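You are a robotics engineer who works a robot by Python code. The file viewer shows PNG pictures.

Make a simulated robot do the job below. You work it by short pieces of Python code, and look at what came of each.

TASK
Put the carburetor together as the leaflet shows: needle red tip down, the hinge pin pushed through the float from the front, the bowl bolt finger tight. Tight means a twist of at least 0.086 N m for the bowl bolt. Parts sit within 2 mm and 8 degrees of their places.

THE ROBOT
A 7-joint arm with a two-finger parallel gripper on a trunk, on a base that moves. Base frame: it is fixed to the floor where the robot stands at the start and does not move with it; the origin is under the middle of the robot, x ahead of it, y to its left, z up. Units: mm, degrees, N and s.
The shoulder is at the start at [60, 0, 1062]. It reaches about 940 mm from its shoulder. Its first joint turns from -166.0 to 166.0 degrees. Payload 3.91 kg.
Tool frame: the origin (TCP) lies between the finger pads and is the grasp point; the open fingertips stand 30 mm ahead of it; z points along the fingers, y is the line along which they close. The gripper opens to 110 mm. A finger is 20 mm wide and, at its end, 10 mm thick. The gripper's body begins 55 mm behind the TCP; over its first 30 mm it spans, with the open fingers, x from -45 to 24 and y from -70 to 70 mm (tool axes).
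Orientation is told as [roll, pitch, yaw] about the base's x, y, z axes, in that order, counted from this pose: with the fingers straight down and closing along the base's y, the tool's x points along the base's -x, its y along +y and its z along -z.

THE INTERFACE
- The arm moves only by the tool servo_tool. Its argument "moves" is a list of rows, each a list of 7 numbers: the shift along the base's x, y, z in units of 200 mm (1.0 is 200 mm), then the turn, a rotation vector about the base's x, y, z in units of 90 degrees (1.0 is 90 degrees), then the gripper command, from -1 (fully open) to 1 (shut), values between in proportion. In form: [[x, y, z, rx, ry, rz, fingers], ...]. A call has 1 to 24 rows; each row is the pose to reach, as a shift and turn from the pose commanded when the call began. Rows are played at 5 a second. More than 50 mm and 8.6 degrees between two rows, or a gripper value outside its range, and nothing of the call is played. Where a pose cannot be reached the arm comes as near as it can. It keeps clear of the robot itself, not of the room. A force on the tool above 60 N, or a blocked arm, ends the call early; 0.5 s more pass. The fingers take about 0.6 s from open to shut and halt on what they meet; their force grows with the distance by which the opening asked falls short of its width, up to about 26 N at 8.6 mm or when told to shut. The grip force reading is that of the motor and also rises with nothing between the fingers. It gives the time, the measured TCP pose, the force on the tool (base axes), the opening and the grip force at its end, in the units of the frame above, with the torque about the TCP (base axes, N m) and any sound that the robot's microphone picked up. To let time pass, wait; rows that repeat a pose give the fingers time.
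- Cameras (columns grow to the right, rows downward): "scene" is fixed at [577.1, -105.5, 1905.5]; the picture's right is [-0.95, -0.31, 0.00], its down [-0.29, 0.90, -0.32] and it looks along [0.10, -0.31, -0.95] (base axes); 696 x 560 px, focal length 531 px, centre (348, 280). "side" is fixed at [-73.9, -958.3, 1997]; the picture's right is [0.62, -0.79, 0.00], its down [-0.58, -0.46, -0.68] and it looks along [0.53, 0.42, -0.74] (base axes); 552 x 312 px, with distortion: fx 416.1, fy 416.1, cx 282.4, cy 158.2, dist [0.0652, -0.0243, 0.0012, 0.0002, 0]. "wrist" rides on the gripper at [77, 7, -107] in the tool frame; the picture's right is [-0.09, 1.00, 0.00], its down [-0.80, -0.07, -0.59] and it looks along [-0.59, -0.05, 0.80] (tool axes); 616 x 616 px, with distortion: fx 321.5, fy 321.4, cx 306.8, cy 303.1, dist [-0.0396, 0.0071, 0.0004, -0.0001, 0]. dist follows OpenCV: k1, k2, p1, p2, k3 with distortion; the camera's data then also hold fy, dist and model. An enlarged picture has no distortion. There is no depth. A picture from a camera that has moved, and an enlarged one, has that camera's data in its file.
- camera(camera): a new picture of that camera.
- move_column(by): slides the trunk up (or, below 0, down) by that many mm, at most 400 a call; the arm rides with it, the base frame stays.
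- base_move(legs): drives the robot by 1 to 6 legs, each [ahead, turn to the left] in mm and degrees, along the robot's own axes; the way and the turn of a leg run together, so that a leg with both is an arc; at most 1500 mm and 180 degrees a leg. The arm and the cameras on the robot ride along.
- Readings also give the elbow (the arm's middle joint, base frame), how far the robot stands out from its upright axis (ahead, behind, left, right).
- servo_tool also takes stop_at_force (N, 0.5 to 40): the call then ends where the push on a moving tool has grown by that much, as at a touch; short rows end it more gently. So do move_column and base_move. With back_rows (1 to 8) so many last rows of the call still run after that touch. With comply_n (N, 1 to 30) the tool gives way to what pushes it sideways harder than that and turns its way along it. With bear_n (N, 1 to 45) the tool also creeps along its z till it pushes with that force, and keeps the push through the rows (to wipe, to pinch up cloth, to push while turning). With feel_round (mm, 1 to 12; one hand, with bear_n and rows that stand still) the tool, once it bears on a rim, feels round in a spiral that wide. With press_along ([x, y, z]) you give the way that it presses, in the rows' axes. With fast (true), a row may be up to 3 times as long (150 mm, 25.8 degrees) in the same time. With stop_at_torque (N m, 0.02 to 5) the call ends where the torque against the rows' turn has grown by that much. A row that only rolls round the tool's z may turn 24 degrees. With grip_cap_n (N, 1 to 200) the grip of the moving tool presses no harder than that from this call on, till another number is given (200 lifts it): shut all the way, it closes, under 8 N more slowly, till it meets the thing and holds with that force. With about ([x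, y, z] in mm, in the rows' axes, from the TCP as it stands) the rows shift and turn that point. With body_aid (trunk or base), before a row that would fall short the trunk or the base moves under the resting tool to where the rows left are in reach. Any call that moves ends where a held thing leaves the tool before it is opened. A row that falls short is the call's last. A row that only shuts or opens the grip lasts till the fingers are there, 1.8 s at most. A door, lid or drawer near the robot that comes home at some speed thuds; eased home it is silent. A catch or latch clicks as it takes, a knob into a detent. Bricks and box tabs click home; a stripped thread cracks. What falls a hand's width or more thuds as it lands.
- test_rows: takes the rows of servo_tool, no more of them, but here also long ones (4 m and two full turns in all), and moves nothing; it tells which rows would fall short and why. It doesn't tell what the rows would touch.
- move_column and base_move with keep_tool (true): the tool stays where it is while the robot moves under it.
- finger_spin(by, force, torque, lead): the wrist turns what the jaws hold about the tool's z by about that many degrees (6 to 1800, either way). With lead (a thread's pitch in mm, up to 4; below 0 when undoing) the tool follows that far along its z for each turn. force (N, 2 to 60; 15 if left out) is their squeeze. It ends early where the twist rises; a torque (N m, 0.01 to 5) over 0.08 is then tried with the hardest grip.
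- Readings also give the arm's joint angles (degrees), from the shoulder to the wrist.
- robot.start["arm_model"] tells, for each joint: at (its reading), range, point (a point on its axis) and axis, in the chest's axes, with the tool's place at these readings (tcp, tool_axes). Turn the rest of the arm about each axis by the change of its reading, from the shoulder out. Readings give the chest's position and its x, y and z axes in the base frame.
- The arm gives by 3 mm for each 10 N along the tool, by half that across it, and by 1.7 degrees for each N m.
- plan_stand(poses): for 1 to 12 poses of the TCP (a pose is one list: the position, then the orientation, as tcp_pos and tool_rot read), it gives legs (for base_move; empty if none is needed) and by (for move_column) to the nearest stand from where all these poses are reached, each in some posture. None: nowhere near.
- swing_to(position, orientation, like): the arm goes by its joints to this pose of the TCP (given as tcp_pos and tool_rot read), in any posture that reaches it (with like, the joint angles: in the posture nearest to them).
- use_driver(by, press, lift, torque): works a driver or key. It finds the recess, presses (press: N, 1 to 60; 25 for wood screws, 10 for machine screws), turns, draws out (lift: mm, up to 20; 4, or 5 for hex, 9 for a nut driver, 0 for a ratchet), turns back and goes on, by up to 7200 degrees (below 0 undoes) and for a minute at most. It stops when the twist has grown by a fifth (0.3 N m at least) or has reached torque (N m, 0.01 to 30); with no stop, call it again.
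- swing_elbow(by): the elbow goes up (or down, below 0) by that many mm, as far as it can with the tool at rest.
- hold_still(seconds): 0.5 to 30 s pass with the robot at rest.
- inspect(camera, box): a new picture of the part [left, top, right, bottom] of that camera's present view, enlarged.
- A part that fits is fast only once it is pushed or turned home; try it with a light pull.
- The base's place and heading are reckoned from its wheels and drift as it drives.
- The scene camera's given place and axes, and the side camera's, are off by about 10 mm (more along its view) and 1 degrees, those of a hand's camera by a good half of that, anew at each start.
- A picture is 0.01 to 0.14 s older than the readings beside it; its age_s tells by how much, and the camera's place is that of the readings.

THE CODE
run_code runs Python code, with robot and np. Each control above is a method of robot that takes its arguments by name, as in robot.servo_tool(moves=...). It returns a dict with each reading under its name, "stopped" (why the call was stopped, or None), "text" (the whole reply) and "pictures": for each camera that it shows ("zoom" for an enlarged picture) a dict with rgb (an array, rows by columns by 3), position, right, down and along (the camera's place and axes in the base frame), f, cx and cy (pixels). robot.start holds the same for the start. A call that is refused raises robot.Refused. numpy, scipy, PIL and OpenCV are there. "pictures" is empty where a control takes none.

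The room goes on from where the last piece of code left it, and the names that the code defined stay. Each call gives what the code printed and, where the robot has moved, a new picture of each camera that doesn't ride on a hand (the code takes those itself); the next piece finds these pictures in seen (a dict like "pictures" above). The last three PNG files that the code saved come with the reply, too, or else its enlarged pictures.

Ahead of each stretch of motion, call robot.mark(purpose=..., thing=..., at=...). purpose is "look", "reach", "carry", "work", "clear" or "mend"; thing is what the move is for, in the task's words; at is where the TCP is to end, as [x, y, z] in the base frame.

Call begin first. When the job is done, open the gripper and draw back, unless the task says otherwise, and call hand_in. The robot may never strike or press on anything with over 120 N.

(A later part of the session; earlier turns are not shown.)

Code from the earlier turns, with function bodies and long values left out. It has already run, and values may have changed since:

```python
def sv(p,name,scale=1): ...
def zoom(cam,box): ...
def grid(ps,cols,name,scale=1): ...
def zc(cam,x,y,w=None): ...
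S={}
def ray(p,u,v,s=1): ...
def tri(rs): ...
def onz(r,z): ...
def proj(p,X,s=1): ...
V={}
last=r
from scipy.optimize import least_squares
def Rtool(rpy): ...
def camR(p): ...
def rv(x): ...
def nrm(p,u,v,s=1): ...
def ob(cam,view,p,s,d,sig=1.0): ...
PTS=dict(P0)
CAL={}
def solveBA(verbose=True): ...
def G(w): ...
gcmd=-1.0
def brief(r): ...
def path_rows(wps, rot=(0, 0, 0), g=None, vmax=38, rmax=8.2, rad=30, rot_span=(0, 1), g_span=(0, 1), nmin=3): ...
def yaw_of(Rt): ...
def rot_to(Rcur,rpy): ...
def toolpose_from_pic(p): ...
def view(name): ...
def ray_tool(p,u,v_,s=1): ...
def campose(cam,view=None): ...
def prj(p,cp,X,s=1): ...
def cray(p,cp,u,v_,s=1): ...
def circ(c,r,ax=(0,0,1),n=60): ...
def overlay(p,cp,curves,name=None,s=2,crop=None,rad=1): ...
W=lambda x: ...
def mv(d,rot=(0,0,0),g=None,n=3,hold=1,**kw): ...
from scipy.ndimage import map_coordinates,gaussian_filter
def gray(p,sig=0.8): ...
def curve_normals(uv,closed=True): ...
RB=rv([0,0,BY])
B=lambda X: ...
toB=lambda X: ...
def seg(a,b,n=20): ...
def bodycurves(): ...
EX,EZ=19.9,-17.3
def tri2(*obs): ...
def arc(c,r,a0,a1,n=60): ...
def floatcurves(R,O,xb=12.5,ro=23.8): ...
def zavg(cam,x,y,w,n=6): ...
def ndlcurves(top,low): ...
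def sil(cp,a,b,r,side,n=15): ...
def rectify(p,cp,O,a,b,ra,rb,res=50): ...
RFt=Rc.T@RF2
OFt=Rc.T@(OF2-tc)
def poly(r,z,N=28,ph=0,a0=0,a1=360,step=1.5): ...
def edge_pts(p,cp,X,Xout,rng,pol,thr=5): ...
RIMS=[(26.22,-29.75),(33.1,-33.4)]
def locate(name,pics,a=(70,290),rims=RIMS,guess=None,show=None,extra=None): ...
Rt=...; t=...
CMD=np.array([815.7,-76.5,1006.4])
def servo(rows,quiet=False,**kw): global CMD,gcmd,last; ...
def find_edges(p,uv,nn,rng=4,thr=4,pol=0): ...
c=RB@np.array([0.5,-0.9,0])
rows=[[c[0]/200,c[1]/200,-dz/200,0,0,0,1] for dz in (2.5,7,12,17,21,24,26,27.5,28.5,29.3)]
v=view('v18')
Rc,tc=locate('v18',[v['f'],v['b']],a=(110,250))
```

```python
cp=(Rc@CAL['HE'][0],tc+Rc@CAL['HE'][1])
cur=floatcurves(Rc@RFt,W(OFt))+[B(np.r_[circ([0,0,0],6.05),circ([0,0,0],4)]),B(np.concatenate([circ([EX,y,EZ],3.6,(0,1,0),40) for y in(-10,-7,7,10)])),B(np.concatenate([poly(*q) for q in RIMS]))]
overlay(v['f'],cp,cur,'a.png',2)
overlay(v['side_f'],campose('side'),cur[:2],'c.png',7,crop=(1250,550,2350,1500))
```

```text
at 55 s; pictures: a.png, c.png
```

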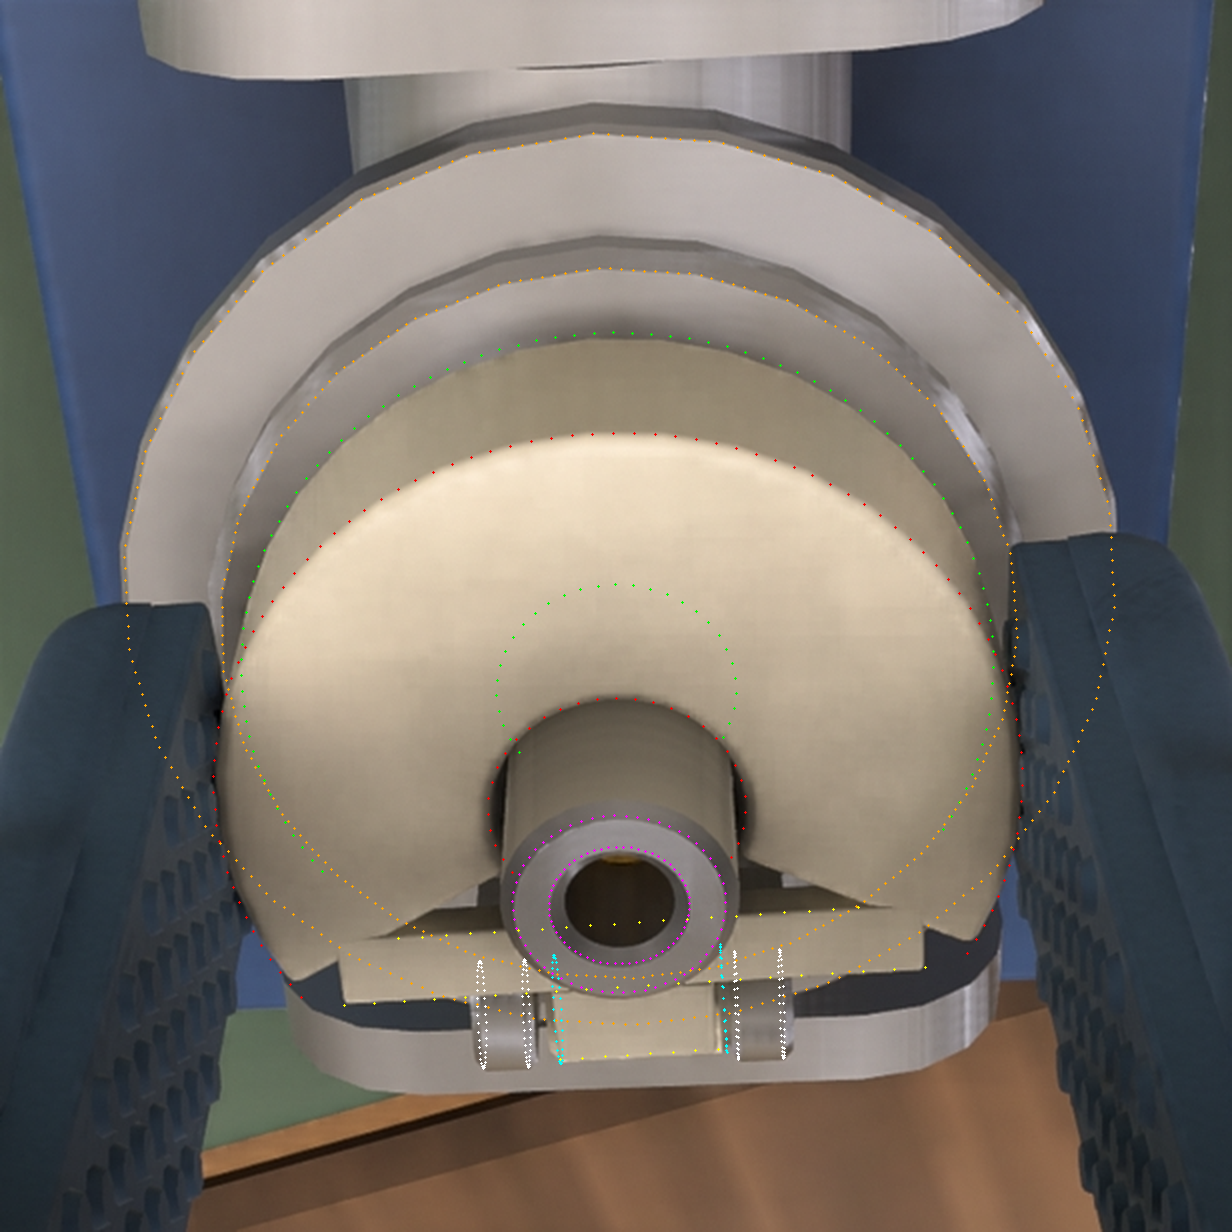

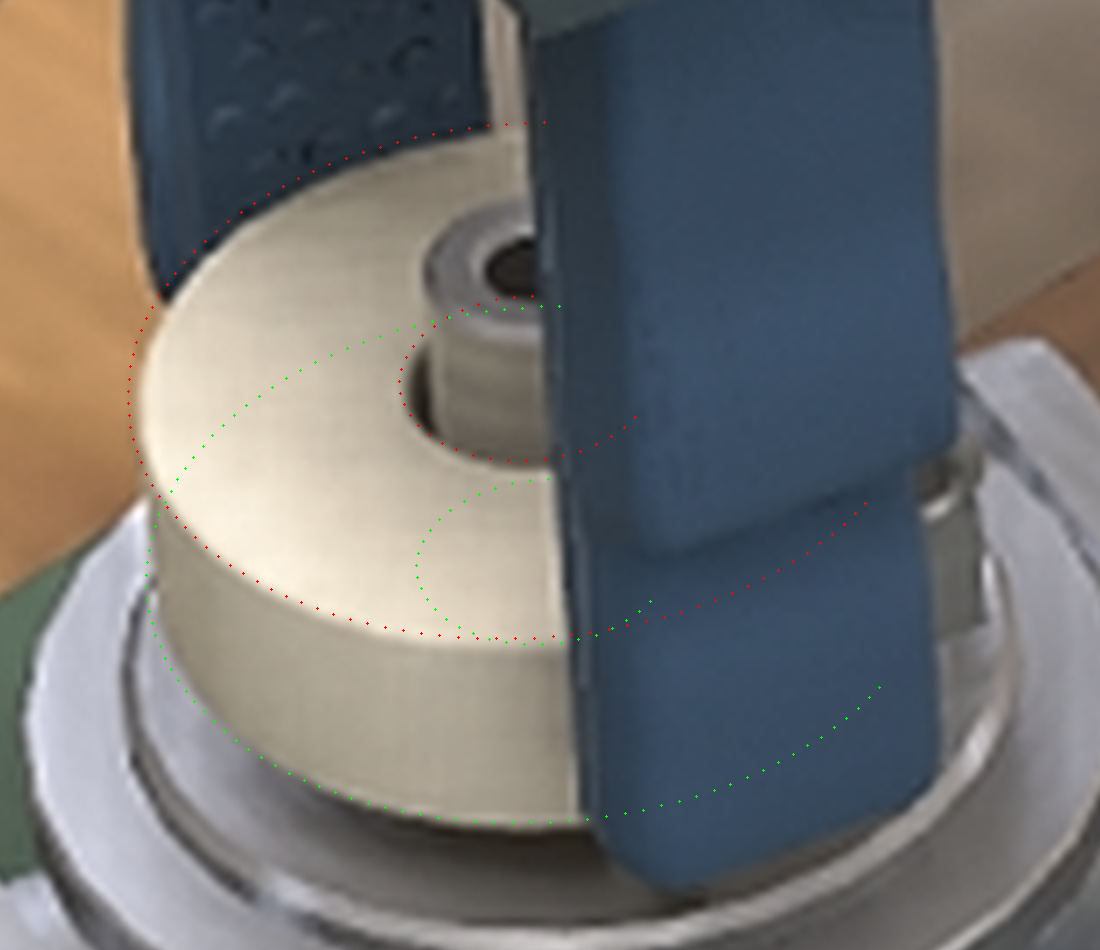

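```python
CMD=tc+RB@[0.35,0,-0.6]+[0,0,-0.9]
robot.mark(purpose='clear',thing='float',at=list(CMD+[0,0,30]))
r=servo([[0,0,0,0,0,0,G(60)]])
print(PTS['pinhead'],PTS['pintip'],PTS['rkA'],PTS['rkB'])
MAT=PTS['rkA'][2]-5.1
Rc=Rtool(last['tool_rot'])
tgt=np.array([PTS['rkA'][0]-13,PTS['pintip'][1],MAT+30+8]);print(tgt)
robot.mark(purpose='reach',thing='hinge pin',at=list(tgt-[0,0,8]))
rows=path_rows([[0,0,42],[-70,-22,42],tgt+[0,0,35]-CMD,tgt-CMD],rot_to(Rc,[0,0,0]),G(14),rad=18,vmax=30,rot_span=(0.25,0.85),g_span=(0.35,0.8));print(len(rows))
r=servo(rows+[rows[-1]])
v=view('v19'); v['f']=zc('wrist',313,255); v['b']=zc('wrist',200,250,380); v['side_f']=zc('side',232,160,60)
S['sc_body3']=zavg('scene',202,436,44,3)
sv(v['f'],'a.png',1.5); sv(S['sc_body3'],'b.png',1.5)
```

```text
{'clock': 55.9, 'tcp_pos': [813.6, -77.0, 975.8], 'tool_rot': [0.0, 0.5, -20.9], 'contact_force': [-0.6, 1.4, -0.6], 'torque': [-0.02, -0.01, 0.03], 'grip_width': 60.1, 'finger_force': 0.0, 'stopped': None} j [3.1, 34.2, -6.7, 91.9, 4.6, 54.5, 9.5] chest [211.6, 0.0, 1062.4]
  | mean force: [0.23, 0.21, 0.81]
  | joints allow a turn about the tool's z of: [200.0, -230.0]
[ 618.38 -149.51  875.23] [ 593.58 -149.5   873.39] [ 613.1  -157.02  876.8 ] [ 615.25 -155.2   876.8 ]
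[ 600.1 -149.5  909.7]
14
{'clock': 59.1, 'tcp_pos': [598.6, -149.3, 908.7], 'tool_rot': [-0.2, -0.4, 0.0], 'contact_force': [-0.2, 0.4, 0.0], 'torque': [0.0, 0.0, 0.01], 'grip_width': 14.6, 'finger_force': 0.0, 'stopped': None} j [19.7, 19.8, -5.3, 132.9, 3.9, 27.0, -28.3] chest [211.8, 0.0, 1062.4]
  | joints allow a turn about the tool's z of: [260.0, -210.0]
at 59 s; pictures: scene, side, a.png, b.png
```

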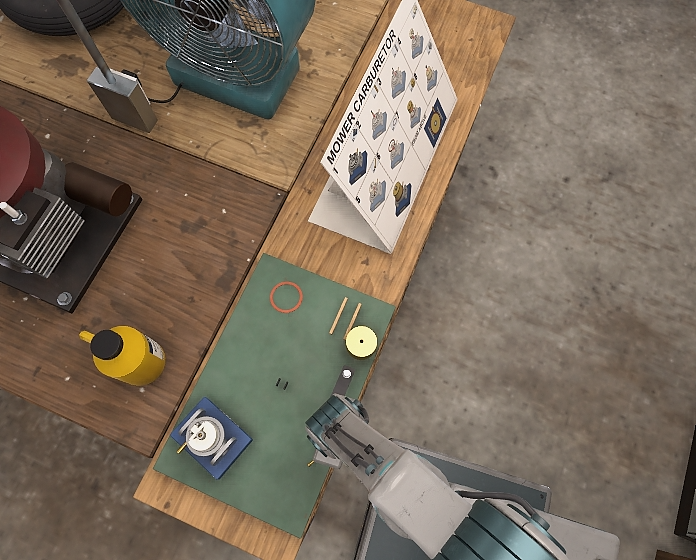

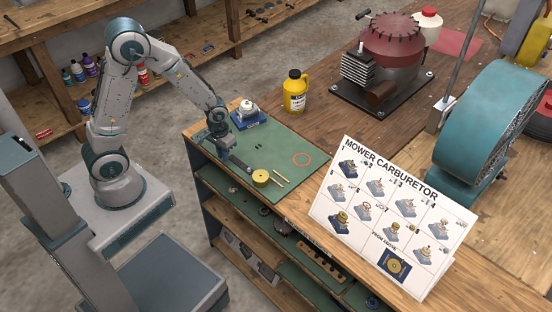

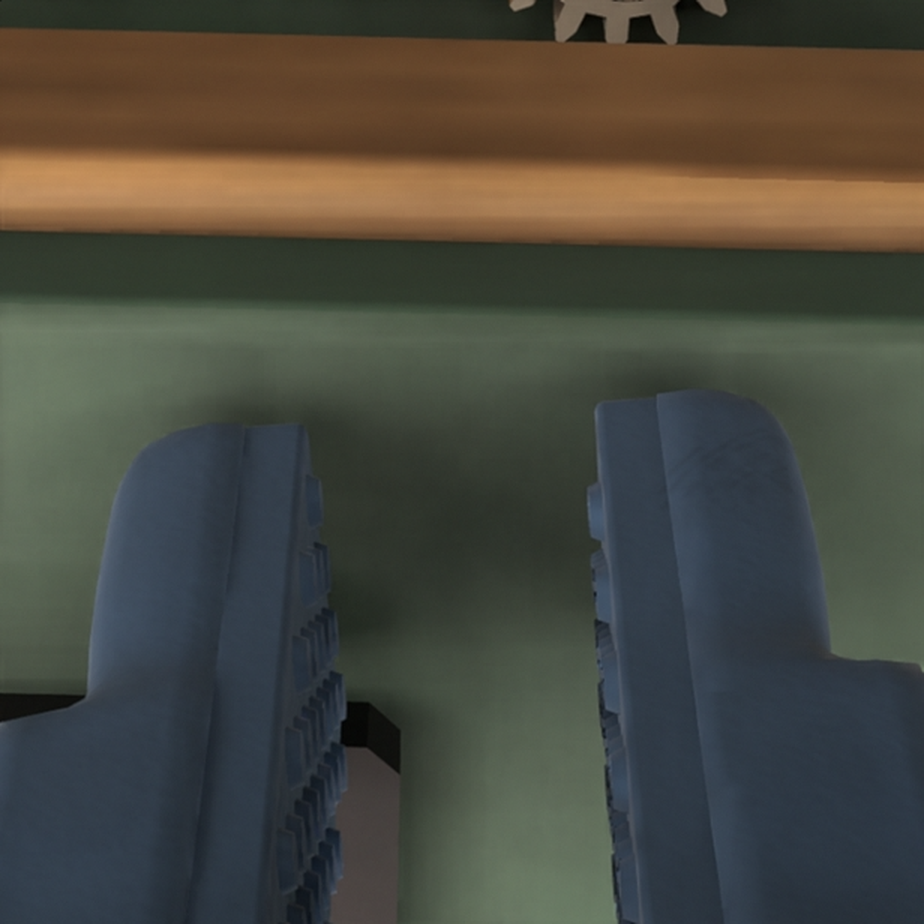

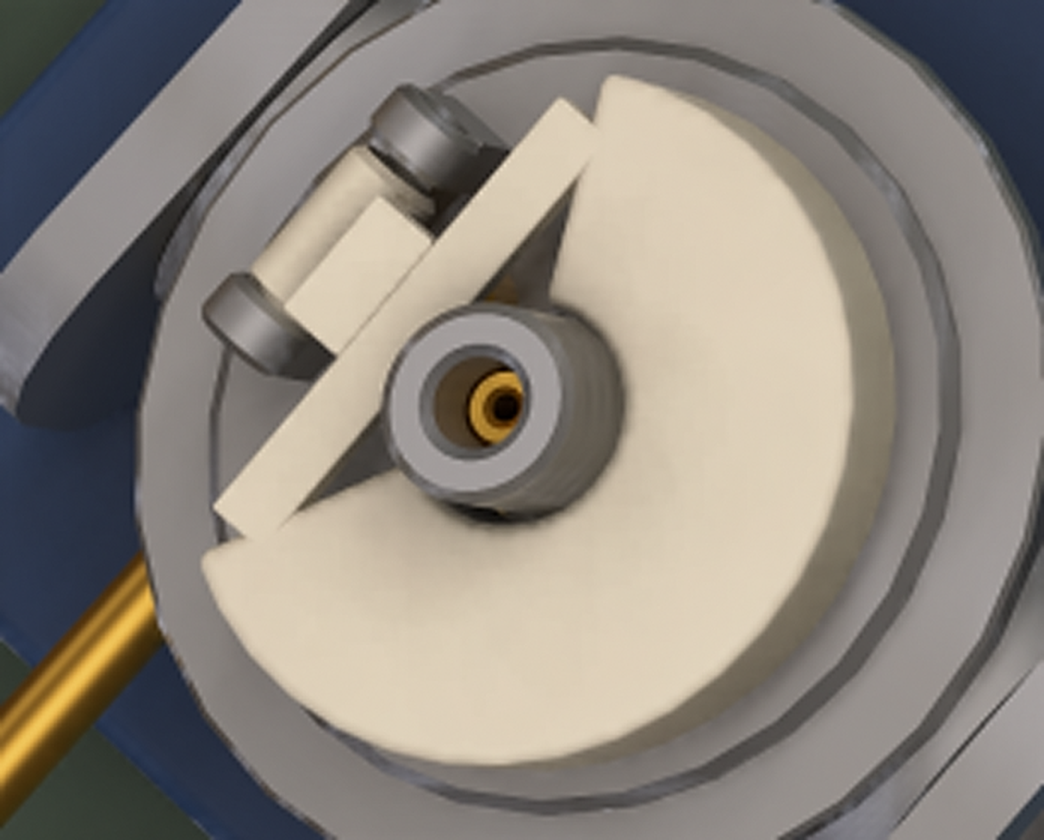

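```python
S['sc_pin']=zavg('scene',311,461,60,2); S['side_pin']=zc('side',215,150,60)
v['full2']=robot.camera(camera='wrist')['pictures']['wrist']
sv(S['sc_pin'],'a.png',1.5); sv(S['side_pin'],'b.png',2); sv(v['full2'],'c.png',1.5)
print(np.array(rows)[:,:3]*200+CMD-np.array(rows[-1][:3])*200)
```

```text
[[ 814.84  -77.09  980.62]
 [ 814.84  -77.09  993.26]
 [ 810.99  -78.3  1013.38]
 [ 785.15  -86.42 1018.41]
 [ 757.04  -95.26 1018.23]
 [ 730.13 -104.21 1010.91]
 [ 705.04 -112.95  998.15]
 [ 679.96 -121.68  985.37]
 [ 654.88 -130.42  972.6 ]
 [ 629.8  -139.16  959.83]
 [ 606.6  -147.24  945.86]
 [ 600.1  -149.5   926.54]
 [ 600.1  -149.5   913.91]
 [ 600.1  -149.5   909.7 ]]
at 59 s; pictures: a.png, b.png, c.png
```

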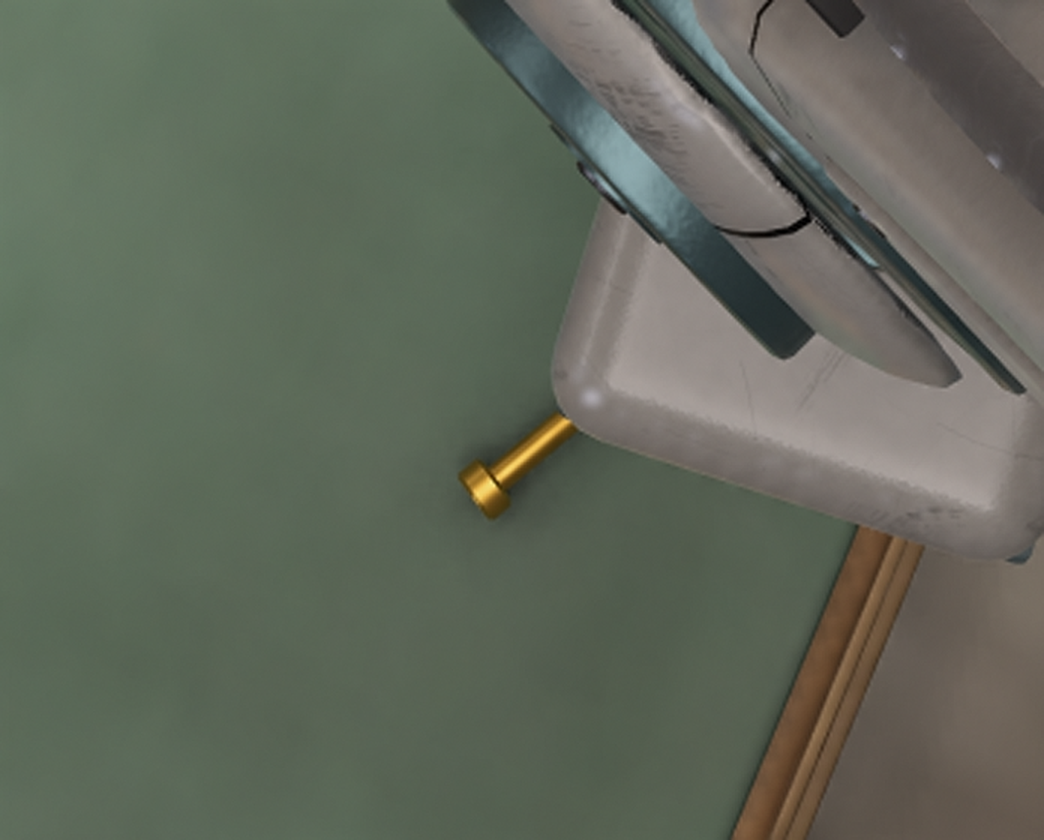

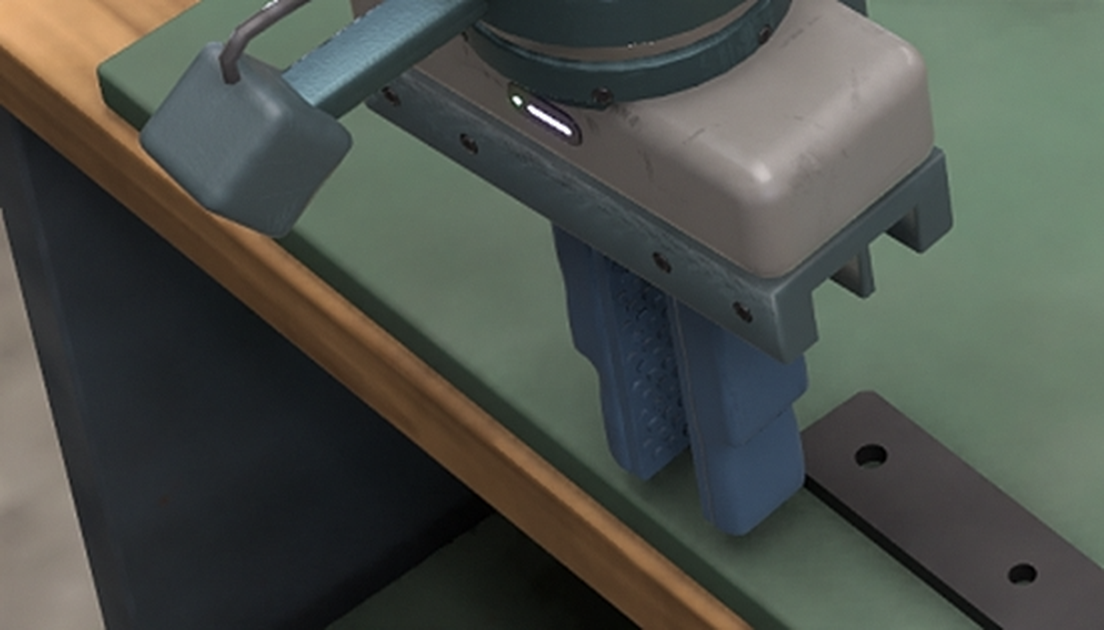

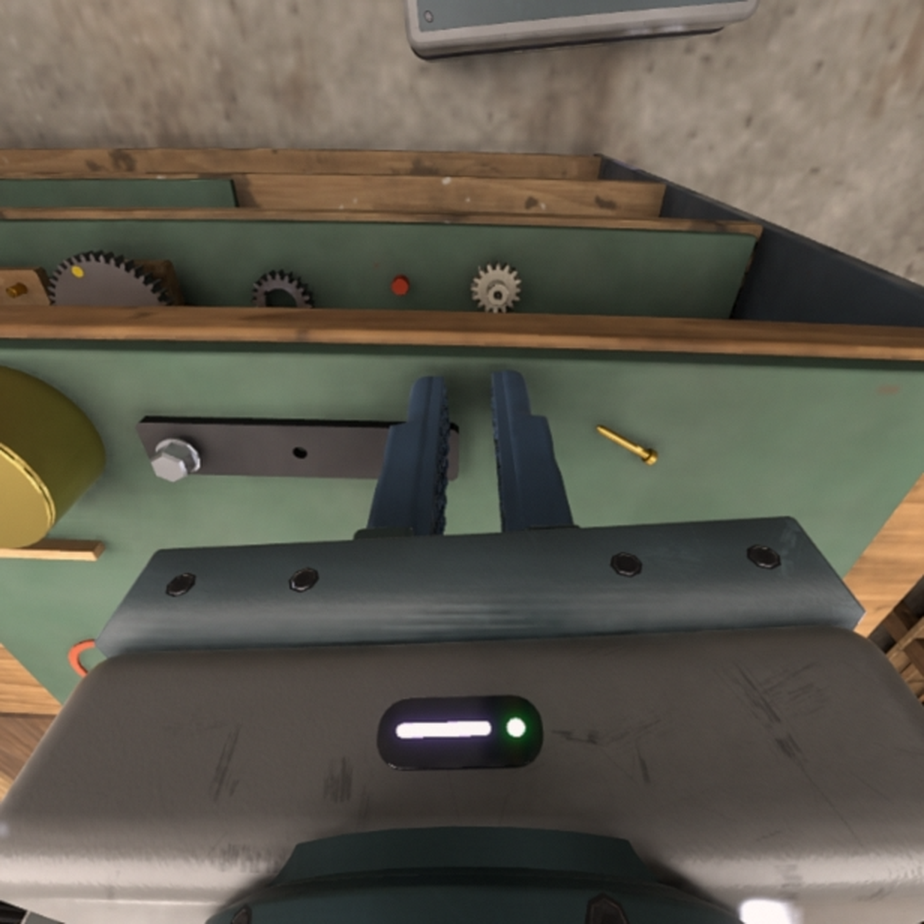

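```python
v['pin']=zc('wrist',418,296); v['nb']=zc('wrist',130,295)
grid([v['pin'],v['nb']],2,'a.png',1.25)
```

```text
at 59 s; pictures: a.png
```

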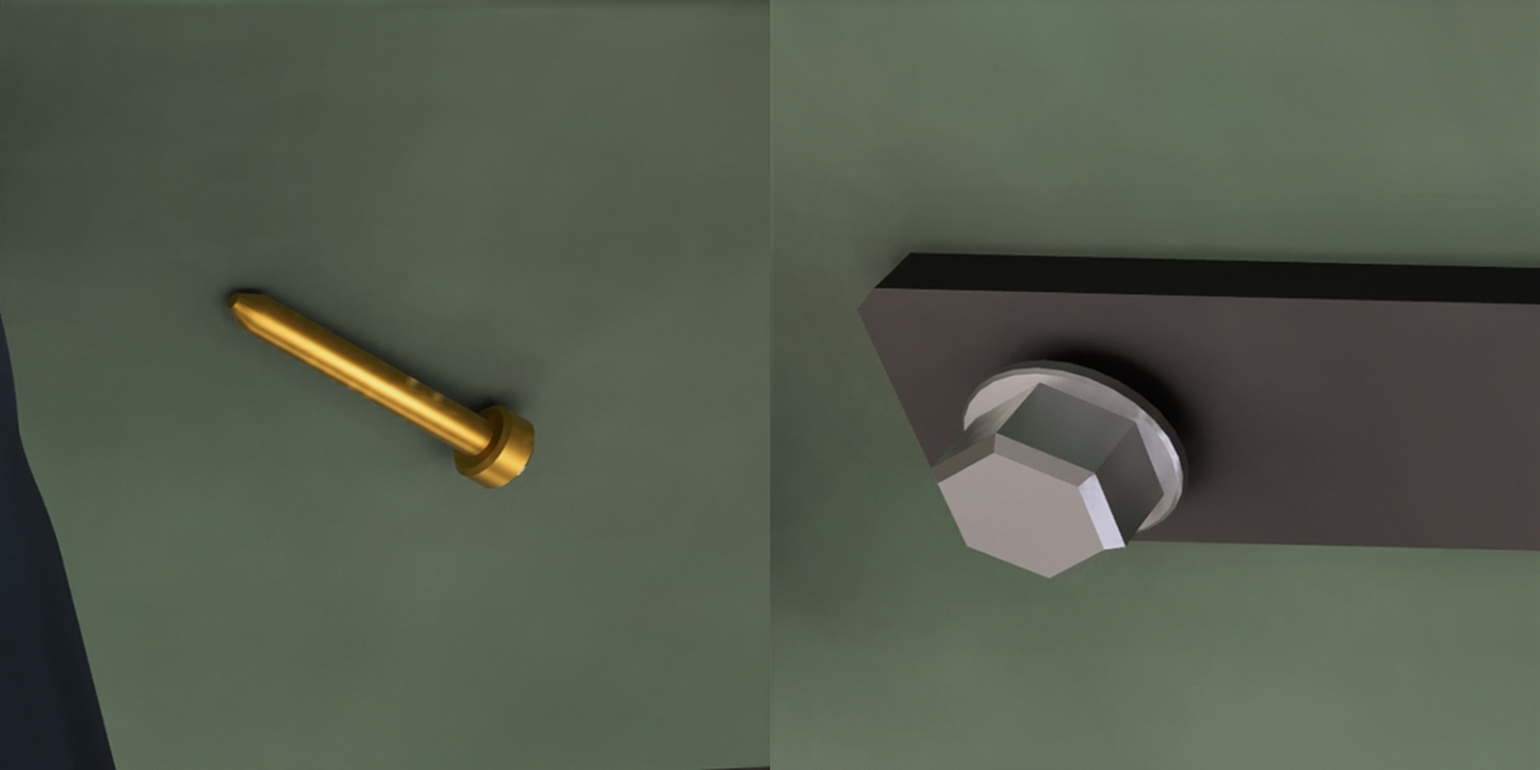

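```python
ob('wrist','v19',v['f'],1.5,{'rkA':(367,747),'rkB':(400,774),'F+-':(305,423),'F++':(594,403)},1)
hexpx=np.array([(994,452),(1078,486),(1103,549),(1050,578),(968,546),(938,482)])-[770,0]
ob('wrist','v19',v['nb'],1.25,{'rkE':(105,288),'rkF':(88,309),'bolt':(251,517)},1)
ob('side','v19',S['side_pin'],2,{'F++':(646,481)},1)
ob('wrist','v19',v['pin'],1.25,{'ph2':(495,447)},1); ob('scene',None,S['sc_pin'],1.5,{'ph2':(484.5,491)},1); PTS['ph2']=np.array([635,-80,875.])
C=solveBA(False);OB=PTS['post'].copy();MAT=PTS['rkA'][2]-5.1
Rc,tc=C['v19'];print(tc,CMD,PTS['ph2'],MAT,OB)
cp=campose('wrist','v19');cs=campose('scene');cd=campose('side')
ph=onz(cray(v['pin'],cp,495,447,1.25),MAT+3.2); pt=onz(cray(v['pin'],cp,234,301,1.25),MAT+1.35)
ax=(pt-ph);L=np.linalg.norm(ax);ax/=L;print(ph,pt,L,np.degrees(np.arctan2(-ax[1],-ax[0])),np.degrees(np.arcsin(ax[2])))
def pincurves(h,a,L=24.9):
    return [np.r_[circ(h-1.1*a,3.2,a,40),circ(h+1.1*a,3.2,a,40)],np.r_[circ(h+1.5*a,1.6,a,24),circ(h+(L-2.5)*a,1.6,a,24),circ(h+L*a,0.65,a,12)]]
overlay(v['pin'],cp,pincurves(ph,ax,L),'a.png',4,crop=(650,850,1800,1650))
a=toB(onz(cray(S['sc_body3'],cs,560,96,1.5),OB[2]-8.7));b=toB(onz(cray(S['sc_body3'],cs,213,510,1.5),OB[2]-8.7));print('bar',a,b)
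hexw=np.array([onz(cray(v['nb'],cp,*q,1.25),PTS['bolt'][2]) for q in hexpx]); hc=hexw.mean(0); print(hc,np.linalg.norm(hexw-hc,axis=1),np.degrees(np.arctan2(*(hexw-hc).T[1::-1]))%60)
```

```text
[ 599.12 -150.07  909.16] [ 600.1 -149.5  909.7] [632.2  -83.73 874.28] 871.4213054019805 [816.02 -77.62 967.08]
[631.94 -83.89 874.62] [ 618.14 -104.45  872.77] 24.835812371497823 56.129635179396395 -4.271873997589113
bar [ 12.16 -17.81  -8.7 ] [11.   18.27 -8.7 ]
[ 614.03 -260.4   888.6 ] [5.92 5.91 5.8  5.95 5.89 5.91] [53.66 54.18 53.2  54.22 54.58 53.2 ]
at 59 s; pictures: a.png
```

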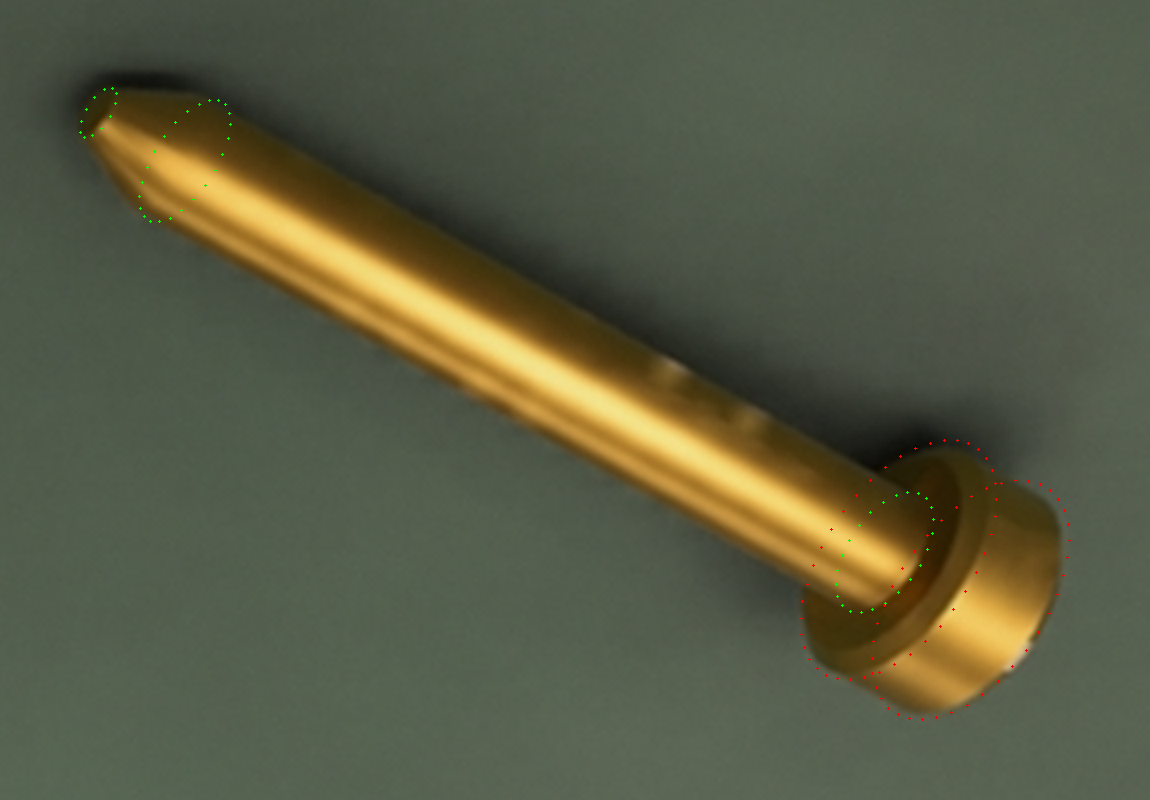

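```python
def pincurves(h,a,L=24.7):
    return [np.r_[circ(h-1.05*a,3.0,a,40),circ(h+1.05*a,3.0,a,40)],np.r_[circ(h+1.5*a,1.5,a,24),circ(h+(L-2.5)*a,1.5,a,24),circ(h+L*a,0.6,a,12)]]
PY=56.1
CMD=(CMD+tc)/2
tgt=np.r_[ph[:2],MAT+30+4.5]-Rtool([0,0,PY])@[7.3,0,0];print(tgt)
robot.mark(purpose='reach',thing='hinge pin',at=list(tgt-[0,0,4.5]))
rows=path_rows([[4,8,10],tgt+[0,0,13]-CMD,tgt-CMD],rot_to(Rc,[0,0,PY]),G(16),rad=6,vmax=20,rmax=8.5,rot_span=(0,0.85));print(len(rows))
r=servo(rows+[rows[-1]])
v=view('v20'); v['f']=zc('wrist',313,235); v['b']=zc('wrist',250,200,400); v['side_f']=zc('side',222,147,60)
sv(v['f'],'a.png',2); sv(v['b'],'b.png',2); sv(v['side_f'],'c.png',2)
```

```text
[636.01 -77.83 905.92]
9
{'clock': 61.2, 'tcp_pos': [636.1, -76.0, 906.7], 'tool_rot': [0.0, 0.4, 56.1], 'contact_force': [-0.7, -0.3, 0.2], 'torque': [0.0, -0.03, 0.0], 'grip_width': 14.6, 'finger_force': 0.0, 'stopped': None} j [19.2, 21.6, 8.8, 130.3, -7.3, 28.6, -60.9] chest [211.4, 0.1, 1062.4]
  | joints allow a turn about the tool's z of: [300.0, -170.0]
at 61 s; pictures: scene, side, a.png, b.png, c.png
```

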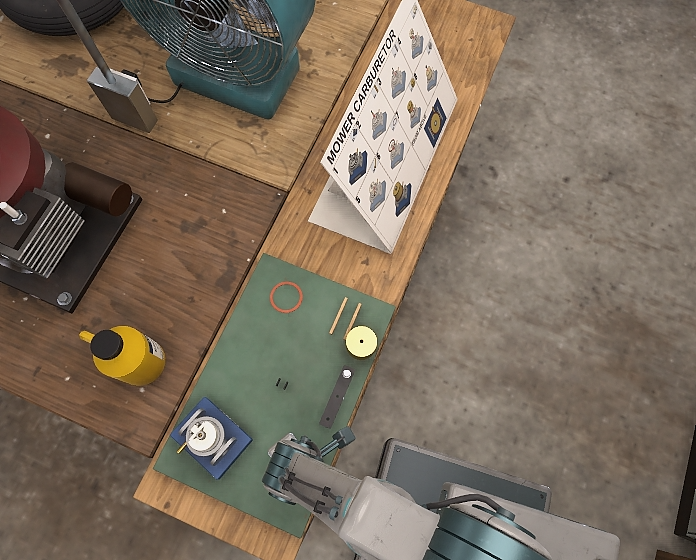

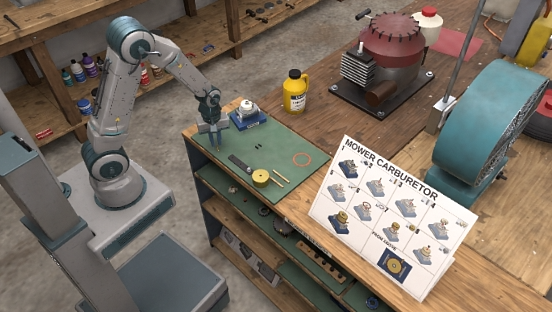

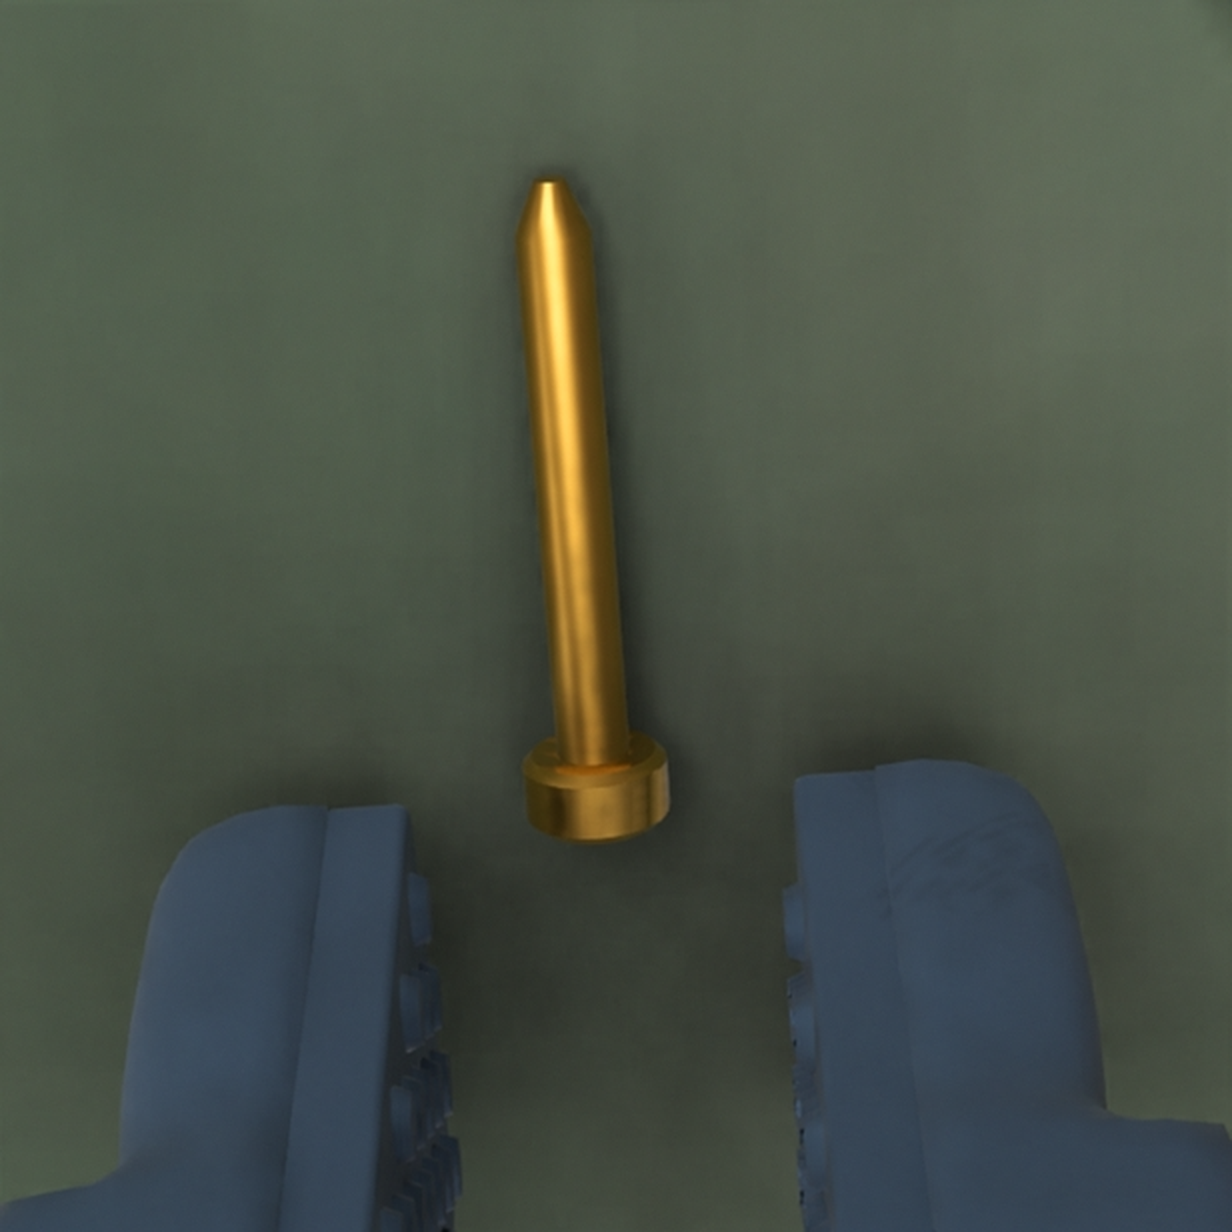

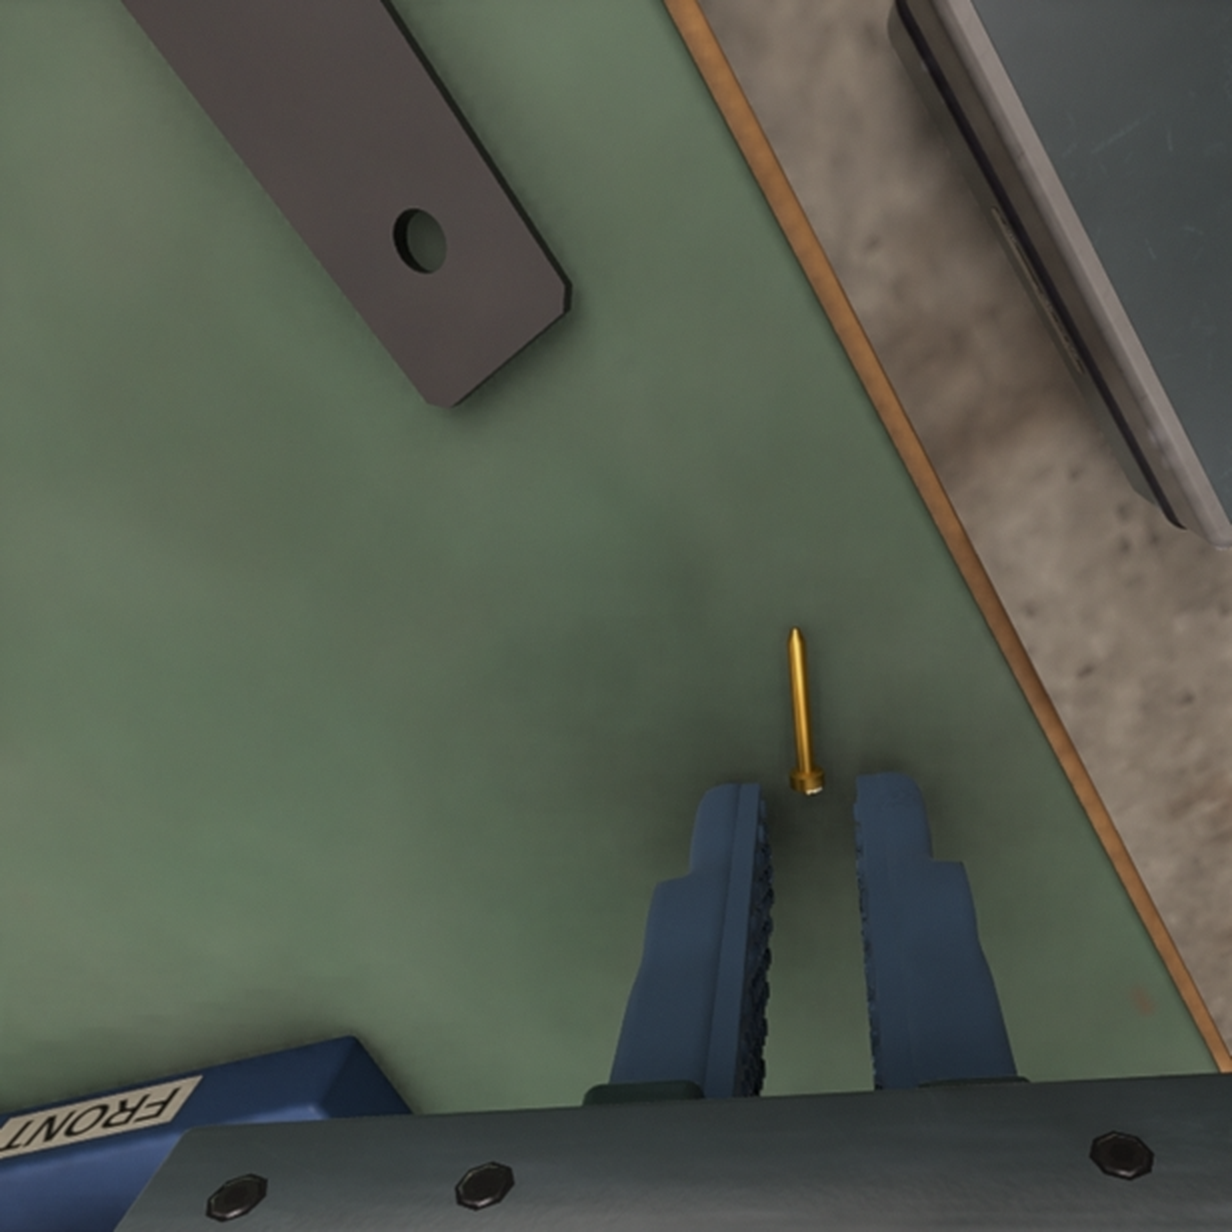

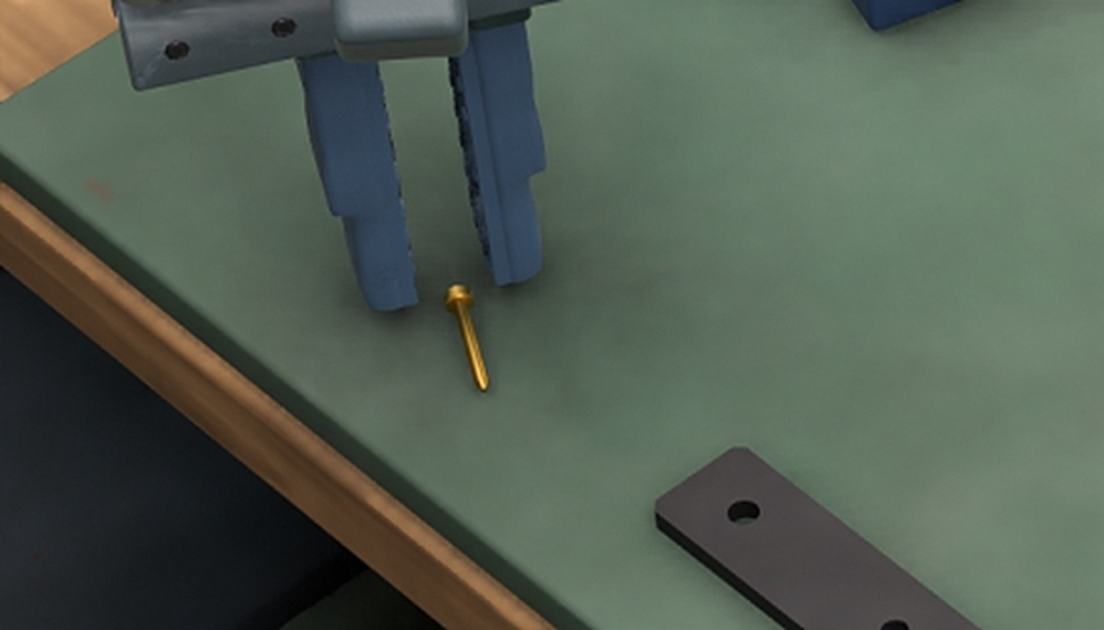

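```python
ob('wrist','v20',v['f'],2,{'ph2':(596.5,786),'pt2':(549,186),'F+-':(408,804),'F++':(794,778)},1)
ob('wrist','v20',v['b'],2,{'rkA':(565,288),'rkB':(563,312),'rkC':(448,409),'rkD':(427,402)},0.8)
ob('wrist','v19',V['v19']['pin'],1.25,{'pt2':(234.5,301.5)},1.5); PTS['pt2']=pt
ob('side','v20',v['side_f'],2,{'F++':(418,304),'F+-':(497,286)},1); ob('side',None,v['side_f'],2,{'ph2':(459,298),'pt2':(485,389)},0.8)
C=solveBA(False);OB=PTS['post'].copy();MAT=PTS['rkA'][2]-5.1
Rc,tc=C['v20'];print(tc,CMD,PTS['ph2'],PTS['pt2'],MAT,'head in tool',Rc.T@(PTS['ph2']-tc))
CMD=0.65*CMD+0.35*tc
tgt=np.r_[PTS['ph2'][:2],MAT+3]-Rc@[7.3,0,27]; d=tgt-CMD; print(tgt,d)
rows=[[d[0]/200,d[1]/200,z/200,0,0,0,gcmd] for z in (-1.5,d[2]+1.8,d[2]+1.0,d[2]+0.5)]
r=servo(rows+[rows[-1]]*2,stop_at_force=3)
v=view('v21'); v['f']=zc('wrist',313,235); v['b']=zc('wrist',250,200,400); v['side_f']=zc('side',222,147,60)
sv(v['f'],'a.png',2); sv(v['side_f'],'c.png',2)
```

```text
[636.7  -76.53 907.18] [636.01 -77.83 905.92] [632.12 -83.73 874.44] [ 618.24 -104.27  872.75] 871.4326400318224 head in tool [ 8.4  -0.23 32.78]
[636.26 -77.59 901.4 ] [ 0.01 -0.22 -4.96]
{'clock': 63.0, 'tcp_pos': [637.6, -76.1, 901.2], 'tool_rot': [0.0, 0.3, 56.1], 'contact_force': [0.2, -1.0, 1.3], 'torque': [0.0, -0.03, -0.02], 'grip_width': 14.6, 'finger_force': 0.1, 'stopped': "stopped in row 6: the force on the tool changed by as much as was asked; the commanded pose now lies on the row's line, as far along as the tool got"} j [19.0, 22.3, 8.6, 130.4, -7.5, 27.8, -60.6] chest [211.6, 0.0, 1062.4]
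  | mean force: [-0.14, -0.99, 2.45]
  | joints allow a turn about the tool's z of: [300.0, -170.0]
  | stopped in row 6: the force on the tool changed by as much as was asked; the commanded pose now lies on the row's line, as far along as the tool got
at 63 s; pictures: scene, side, a.png, c.png
```

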